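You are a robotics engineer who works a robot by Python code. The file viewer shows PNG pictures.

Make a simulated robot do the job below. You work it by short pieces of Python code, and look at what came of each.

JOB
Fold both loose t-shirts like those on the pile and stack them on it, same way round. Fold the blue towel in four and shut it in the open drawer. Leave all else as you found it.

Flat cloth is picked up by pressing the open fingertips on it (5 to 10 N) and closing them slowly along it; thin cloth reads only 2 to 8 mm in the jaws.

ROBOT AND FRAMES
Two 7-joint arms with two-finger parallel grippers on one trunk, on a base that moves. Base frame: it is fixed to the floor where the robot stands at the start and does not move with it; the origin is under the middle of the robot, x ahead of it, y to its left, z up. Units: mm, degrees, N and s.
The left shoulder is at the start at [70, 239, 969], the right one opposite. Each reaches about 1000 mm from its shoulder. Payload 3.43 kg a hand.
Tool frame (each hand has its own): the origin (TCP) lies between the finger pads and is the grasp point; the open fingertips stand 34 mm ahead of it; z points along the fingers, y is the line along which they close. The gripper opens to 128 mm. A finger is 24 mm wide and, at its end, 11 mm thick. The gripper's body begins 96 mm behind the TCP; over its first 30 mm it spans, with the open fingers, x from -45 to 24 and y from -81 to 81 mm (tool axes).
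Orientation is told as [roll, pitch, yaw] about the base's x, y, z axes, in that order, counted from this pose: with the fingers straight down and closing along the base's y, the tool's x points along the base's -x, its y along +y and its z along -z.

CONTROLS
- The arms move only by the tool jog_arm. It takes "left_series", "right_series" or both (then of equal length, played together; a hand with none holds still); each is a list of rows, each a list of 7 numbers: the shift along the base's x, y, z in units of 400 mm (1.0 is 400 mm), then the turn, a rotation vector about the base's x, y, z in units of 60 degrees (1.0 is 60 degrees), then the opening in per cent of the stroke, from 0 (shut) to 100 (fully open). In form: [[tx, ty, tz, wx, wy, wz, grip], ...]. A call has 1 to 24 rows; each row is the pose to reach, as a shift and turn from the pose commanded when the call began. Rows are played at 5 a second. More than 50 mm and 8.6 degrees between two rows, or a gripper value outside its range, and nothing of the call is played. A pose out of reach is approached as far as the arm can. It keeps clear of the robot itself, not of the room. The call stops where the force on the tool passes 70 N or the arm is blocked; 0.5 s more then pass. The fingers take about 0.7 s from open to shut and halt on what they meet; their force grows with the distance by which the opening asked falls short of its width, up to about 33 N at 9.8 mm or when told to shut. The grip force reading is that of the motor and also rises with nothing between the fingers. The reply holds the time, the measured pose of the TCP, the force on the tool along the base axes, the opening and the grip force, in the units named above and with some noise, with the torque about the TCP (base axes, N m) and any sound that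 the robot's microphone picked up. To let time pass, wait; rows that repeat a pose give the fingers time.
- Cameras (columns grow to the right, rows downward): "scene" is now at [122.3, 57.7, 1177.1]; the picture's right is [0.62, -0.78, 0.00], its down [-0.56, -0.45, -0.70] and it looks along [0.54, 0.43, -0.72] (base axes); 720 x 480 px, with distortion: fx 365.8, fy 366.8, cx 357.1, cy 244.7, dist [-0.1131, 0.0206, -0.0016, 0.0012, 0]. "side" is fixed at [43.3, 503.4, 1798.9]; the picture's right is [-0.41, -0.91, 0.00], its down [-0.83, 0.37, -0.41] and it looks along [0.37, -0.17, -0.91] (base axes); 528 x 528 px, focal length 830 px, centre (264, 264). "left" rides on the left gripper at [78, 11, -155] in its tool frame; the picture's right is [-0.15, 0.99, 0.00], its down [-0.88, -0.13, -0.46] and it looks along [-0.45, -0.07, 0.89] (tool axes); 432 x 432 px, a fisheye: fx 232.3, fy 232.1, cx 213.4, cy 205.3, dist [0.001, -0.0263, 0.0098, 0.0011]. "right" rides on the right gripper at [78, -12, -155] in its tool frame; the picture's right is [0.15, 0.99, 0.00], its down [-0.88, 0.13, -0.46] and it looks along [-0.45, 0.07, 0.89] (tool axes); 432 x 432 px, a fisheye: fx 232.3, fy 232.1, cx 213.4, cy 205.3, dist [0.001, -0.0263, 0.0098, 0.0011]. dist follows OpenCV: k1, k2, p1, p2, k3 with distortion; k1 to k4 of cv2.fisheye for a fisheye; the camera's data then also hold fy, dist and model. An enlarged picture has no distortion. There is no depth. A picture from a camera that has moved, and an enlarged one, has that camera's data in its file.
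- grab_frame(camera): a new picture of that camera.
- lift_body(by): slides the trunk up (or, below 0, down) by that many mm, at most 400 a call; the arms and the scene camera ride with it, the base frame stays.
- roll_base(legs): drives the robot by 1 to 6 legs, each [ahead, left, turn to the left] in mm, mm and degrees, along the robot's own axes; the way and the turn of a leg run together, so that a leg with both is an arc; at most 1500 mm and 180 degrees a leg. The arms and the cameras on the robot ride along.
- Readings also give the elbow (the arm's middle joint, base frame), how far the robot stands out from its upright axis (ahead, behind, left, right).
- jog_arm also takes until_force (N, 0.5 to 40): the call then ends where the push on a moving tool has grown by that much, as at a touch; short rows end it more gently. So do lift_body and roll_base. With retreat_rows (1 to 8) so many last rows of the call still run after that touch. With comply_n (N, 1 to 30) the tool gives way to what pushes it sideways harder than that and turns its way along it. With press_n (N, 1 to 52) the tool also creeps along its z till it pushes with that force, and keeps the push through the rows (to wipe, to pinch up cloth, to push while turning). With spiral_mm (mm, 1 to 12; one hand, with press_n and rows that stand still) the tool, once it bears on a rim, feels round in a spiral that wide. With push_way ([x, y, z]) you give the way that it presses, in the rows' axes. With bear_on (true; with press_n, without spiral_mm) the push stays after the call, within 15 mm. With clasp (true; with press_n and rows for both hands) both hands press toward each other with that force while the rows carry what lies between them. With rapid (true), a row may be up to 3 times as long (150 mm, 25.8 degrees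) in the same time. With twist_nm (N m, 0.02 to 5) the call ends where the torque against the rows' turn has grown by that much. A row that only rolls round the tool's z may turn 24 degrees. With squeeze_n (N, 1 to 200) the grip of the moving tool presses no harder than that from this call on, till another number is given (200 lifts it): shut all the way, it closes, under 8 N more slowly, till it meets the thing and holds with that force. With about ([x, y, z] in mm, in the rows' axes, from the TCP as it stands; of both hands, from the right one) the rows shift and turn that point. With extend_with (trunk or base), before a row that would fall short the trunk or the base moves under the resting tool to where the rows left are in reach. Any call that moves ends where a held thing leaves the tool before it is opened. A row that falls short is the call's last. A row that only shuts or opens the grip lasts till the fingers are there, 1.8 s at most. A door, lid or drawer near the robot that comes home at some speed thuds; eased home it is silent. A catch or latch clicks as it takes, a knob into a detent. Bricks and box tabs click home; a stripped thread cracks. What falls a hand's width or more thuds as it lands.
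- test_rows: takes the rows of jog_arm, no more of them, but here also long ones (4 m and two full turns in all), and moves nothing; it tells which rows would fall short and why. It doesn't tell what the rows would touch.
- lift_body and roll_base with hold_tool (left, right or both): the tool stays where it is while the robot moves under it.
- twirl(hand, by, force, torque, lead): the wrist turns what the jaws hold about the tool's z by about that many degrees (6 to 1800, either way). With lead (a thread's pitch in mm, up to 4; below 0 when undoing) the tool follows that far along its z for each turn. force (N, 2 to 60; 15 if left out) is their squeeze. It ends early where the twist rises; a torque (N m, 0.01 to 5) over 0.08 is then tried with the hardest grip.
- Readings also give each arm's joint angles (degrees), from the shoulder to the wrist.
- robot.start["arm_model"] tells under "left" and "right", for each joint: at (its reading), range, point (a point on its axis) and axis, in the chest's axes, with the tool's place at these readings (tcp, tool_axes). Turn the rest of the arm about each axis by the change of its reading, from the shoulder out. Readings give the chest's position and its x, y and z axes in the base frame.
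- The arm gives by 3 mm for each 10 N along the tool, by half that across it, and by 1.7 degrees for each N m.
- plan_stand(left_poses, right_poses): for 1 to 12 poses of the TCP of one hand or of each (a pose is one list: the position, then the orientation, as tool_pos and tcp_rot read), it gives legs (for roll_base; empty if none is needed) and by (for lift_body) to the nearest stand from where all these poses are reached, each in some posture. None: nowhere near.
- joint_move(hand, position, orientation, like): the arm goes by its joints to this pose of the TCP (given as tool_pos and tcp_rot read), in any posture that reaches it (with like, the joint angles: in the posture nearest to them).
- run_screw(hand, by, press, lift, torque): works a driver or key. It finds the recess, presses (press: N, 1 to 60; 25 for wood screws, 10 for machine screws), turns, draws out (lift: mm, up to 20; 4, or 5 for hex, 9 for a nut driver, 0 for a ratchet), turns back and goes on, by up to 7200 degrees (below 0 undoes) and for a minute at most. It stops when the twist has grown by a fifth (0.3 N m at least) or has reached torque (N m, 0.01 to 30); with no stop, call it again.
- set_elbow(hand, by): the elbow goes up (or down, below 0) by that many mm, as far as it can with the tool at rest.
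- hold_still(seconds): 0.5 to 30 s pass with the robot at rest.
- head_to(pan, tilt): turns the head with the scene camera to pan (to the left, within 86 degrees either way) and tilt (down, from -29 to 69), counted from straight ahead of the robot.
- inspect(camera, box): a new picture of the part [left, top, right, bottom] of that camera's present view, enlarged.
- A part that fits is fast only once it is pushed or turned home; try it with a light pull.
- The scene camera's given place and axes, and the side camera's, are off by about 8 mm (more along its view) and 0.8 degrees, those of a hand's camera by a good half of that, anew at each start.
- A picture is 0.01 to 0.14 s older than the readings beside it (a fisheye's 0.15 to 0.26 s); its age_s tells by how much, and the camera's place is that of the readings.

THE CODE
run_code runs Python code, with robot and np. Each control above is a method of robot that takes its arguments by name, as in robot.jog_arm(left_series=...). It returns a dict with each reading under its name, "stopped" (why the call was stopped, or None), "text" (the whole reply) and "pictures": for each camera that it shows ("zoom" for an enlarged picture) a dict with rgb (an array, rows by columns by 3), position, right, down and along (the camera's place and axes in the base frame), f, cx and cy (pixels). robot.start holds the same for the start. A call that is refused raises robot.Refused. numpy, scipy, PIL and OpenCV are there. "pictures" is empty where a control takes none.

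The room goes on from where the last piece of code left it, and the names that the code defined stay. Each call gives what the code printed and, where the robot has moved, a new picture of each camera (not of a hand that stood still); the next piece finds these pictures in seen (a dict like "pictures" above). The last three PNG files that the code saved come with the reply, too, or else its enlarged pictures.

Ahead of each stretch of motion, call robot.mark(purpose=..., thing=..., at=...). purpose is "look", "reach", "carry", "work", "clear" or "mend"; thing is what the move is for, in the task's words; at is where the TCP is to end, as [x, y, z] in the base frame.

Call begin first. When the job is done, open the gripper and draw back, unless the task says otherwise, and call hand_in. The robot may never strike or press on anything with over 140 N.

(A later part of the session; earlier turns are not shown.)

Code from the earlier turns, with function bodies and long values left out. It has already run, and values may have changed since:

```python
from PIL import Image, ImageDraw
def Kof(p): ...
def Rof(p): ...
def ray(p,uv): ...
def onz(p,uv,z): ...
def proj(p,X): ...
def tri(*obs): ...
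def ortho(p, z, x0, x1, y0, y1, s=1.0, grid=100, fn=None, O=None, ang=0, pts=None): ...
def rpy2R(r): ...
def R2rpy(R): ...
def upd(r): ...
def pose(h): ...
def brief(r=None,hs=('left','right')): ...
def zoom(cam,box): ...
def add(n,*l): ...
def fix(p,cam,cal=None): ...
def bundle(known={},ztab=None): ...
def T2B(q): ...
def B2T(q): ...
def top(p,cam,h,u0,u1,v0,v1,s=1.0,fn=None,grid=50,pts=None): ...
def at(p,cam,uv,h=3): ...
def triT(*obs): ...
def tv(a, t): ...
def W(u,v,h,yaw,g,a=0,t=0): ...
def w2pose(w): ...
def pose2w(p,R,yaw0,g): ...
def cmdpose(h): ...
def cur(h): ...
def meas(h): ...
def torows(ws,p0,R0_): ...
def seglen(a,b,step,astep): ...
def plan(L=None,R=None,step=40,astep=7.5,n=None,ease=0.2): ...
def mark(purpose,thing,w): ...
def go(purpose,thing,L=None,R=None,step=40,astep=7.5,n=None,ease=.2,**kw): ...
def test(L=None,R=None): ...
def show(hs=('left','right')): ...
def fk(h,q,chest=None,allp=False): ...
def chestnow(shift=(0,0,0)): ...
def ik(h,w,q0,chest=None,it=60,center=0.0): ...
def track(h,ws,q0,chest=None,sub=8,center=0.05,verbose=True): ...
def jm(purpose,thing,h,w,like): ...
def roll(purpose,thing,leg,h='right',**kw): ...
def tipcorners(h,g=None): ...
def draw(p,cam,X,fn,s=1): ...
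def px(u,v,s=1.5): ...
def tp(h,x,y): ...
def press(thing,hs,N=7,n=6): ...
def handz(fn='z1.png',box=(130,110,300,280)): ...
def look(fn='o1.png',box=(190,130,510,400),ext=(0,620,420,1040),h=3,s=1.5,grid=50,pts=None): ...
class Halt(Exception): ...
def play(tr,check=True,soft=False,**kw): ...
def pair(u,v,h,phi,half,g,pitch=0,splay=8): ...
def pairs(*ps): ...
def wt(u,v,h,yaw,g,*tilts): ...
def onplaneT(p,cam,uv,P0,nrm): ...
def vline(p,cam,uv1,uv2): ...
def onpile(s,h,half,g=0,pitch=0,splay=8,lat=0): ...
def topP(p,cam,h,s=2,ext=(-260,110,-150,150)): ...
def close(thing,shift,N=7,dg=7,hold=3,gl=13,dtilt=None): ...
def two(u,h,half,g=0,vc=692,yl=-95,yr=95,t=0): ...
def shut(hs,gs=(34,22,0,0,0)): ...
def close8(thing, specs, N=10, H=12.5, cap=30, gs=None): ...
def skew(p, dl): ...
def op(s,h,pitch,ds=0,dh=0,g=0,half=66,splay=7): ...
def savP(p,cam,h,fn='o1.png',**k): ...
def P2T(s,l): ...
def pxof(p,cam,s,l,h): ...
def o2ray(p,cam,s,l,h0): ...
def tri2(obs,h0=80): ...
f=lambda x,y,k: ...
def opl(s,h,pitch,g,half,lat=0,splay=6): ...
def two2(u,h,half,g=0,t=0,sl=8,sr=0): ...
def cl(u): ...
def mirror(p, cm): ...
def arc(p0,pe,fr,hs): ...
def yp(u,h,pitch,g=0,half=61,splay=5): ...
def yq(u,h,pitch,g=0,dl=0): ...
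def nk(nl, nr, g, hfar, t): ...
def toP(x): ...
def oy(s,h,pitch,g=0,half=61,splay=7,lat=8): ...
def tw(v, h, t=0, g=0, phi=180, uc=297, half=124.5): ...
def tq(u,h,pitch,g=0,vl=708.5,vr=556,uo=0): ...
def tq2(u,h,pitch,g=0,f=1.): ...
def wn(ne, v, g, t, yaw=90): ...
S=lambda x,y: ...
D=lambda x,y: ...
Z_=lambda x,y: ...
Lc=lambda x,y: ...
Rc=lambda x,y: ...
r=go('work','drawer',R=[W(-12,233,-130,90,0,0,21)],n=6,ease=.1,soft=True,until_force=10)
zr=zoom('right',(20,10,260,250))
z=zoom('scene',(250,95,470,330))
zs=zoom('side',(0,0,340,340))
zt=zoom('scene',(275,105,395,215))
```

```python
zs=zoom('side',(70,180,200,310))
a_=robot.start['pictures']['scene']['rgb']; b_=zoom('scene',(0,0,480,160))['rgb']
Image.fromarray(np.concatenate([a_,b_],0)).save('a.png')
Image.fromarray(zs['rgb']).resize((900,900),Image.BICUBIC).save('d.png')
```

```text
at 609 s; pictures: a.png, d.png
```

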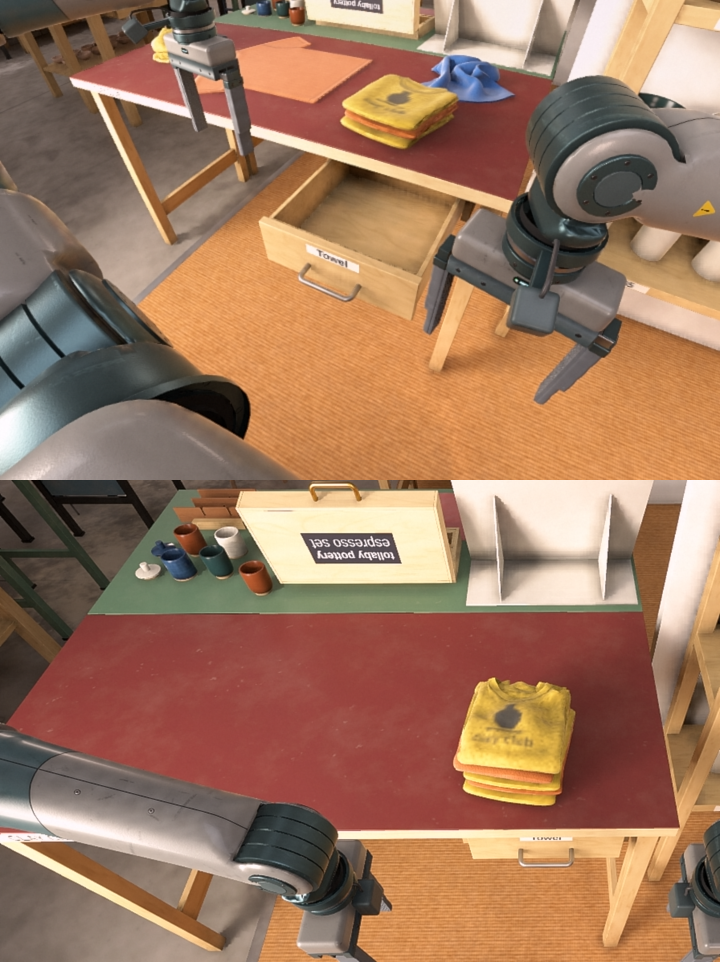

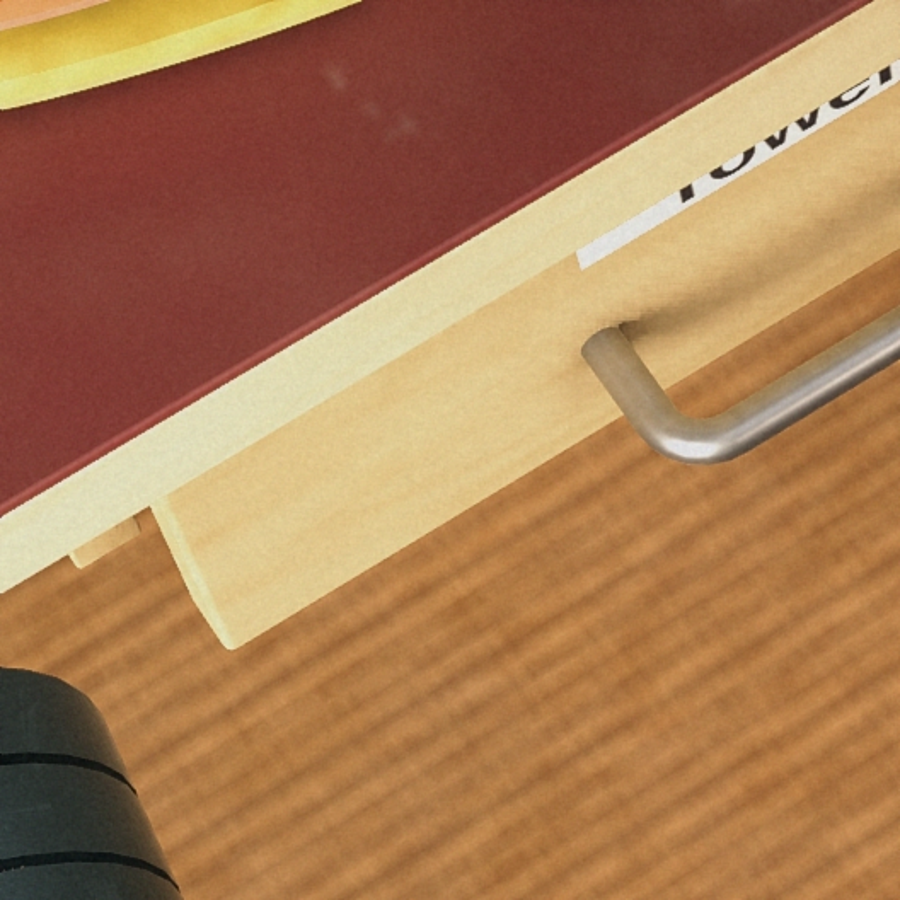

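Request:
hand_in()

```text
Handed in.
```

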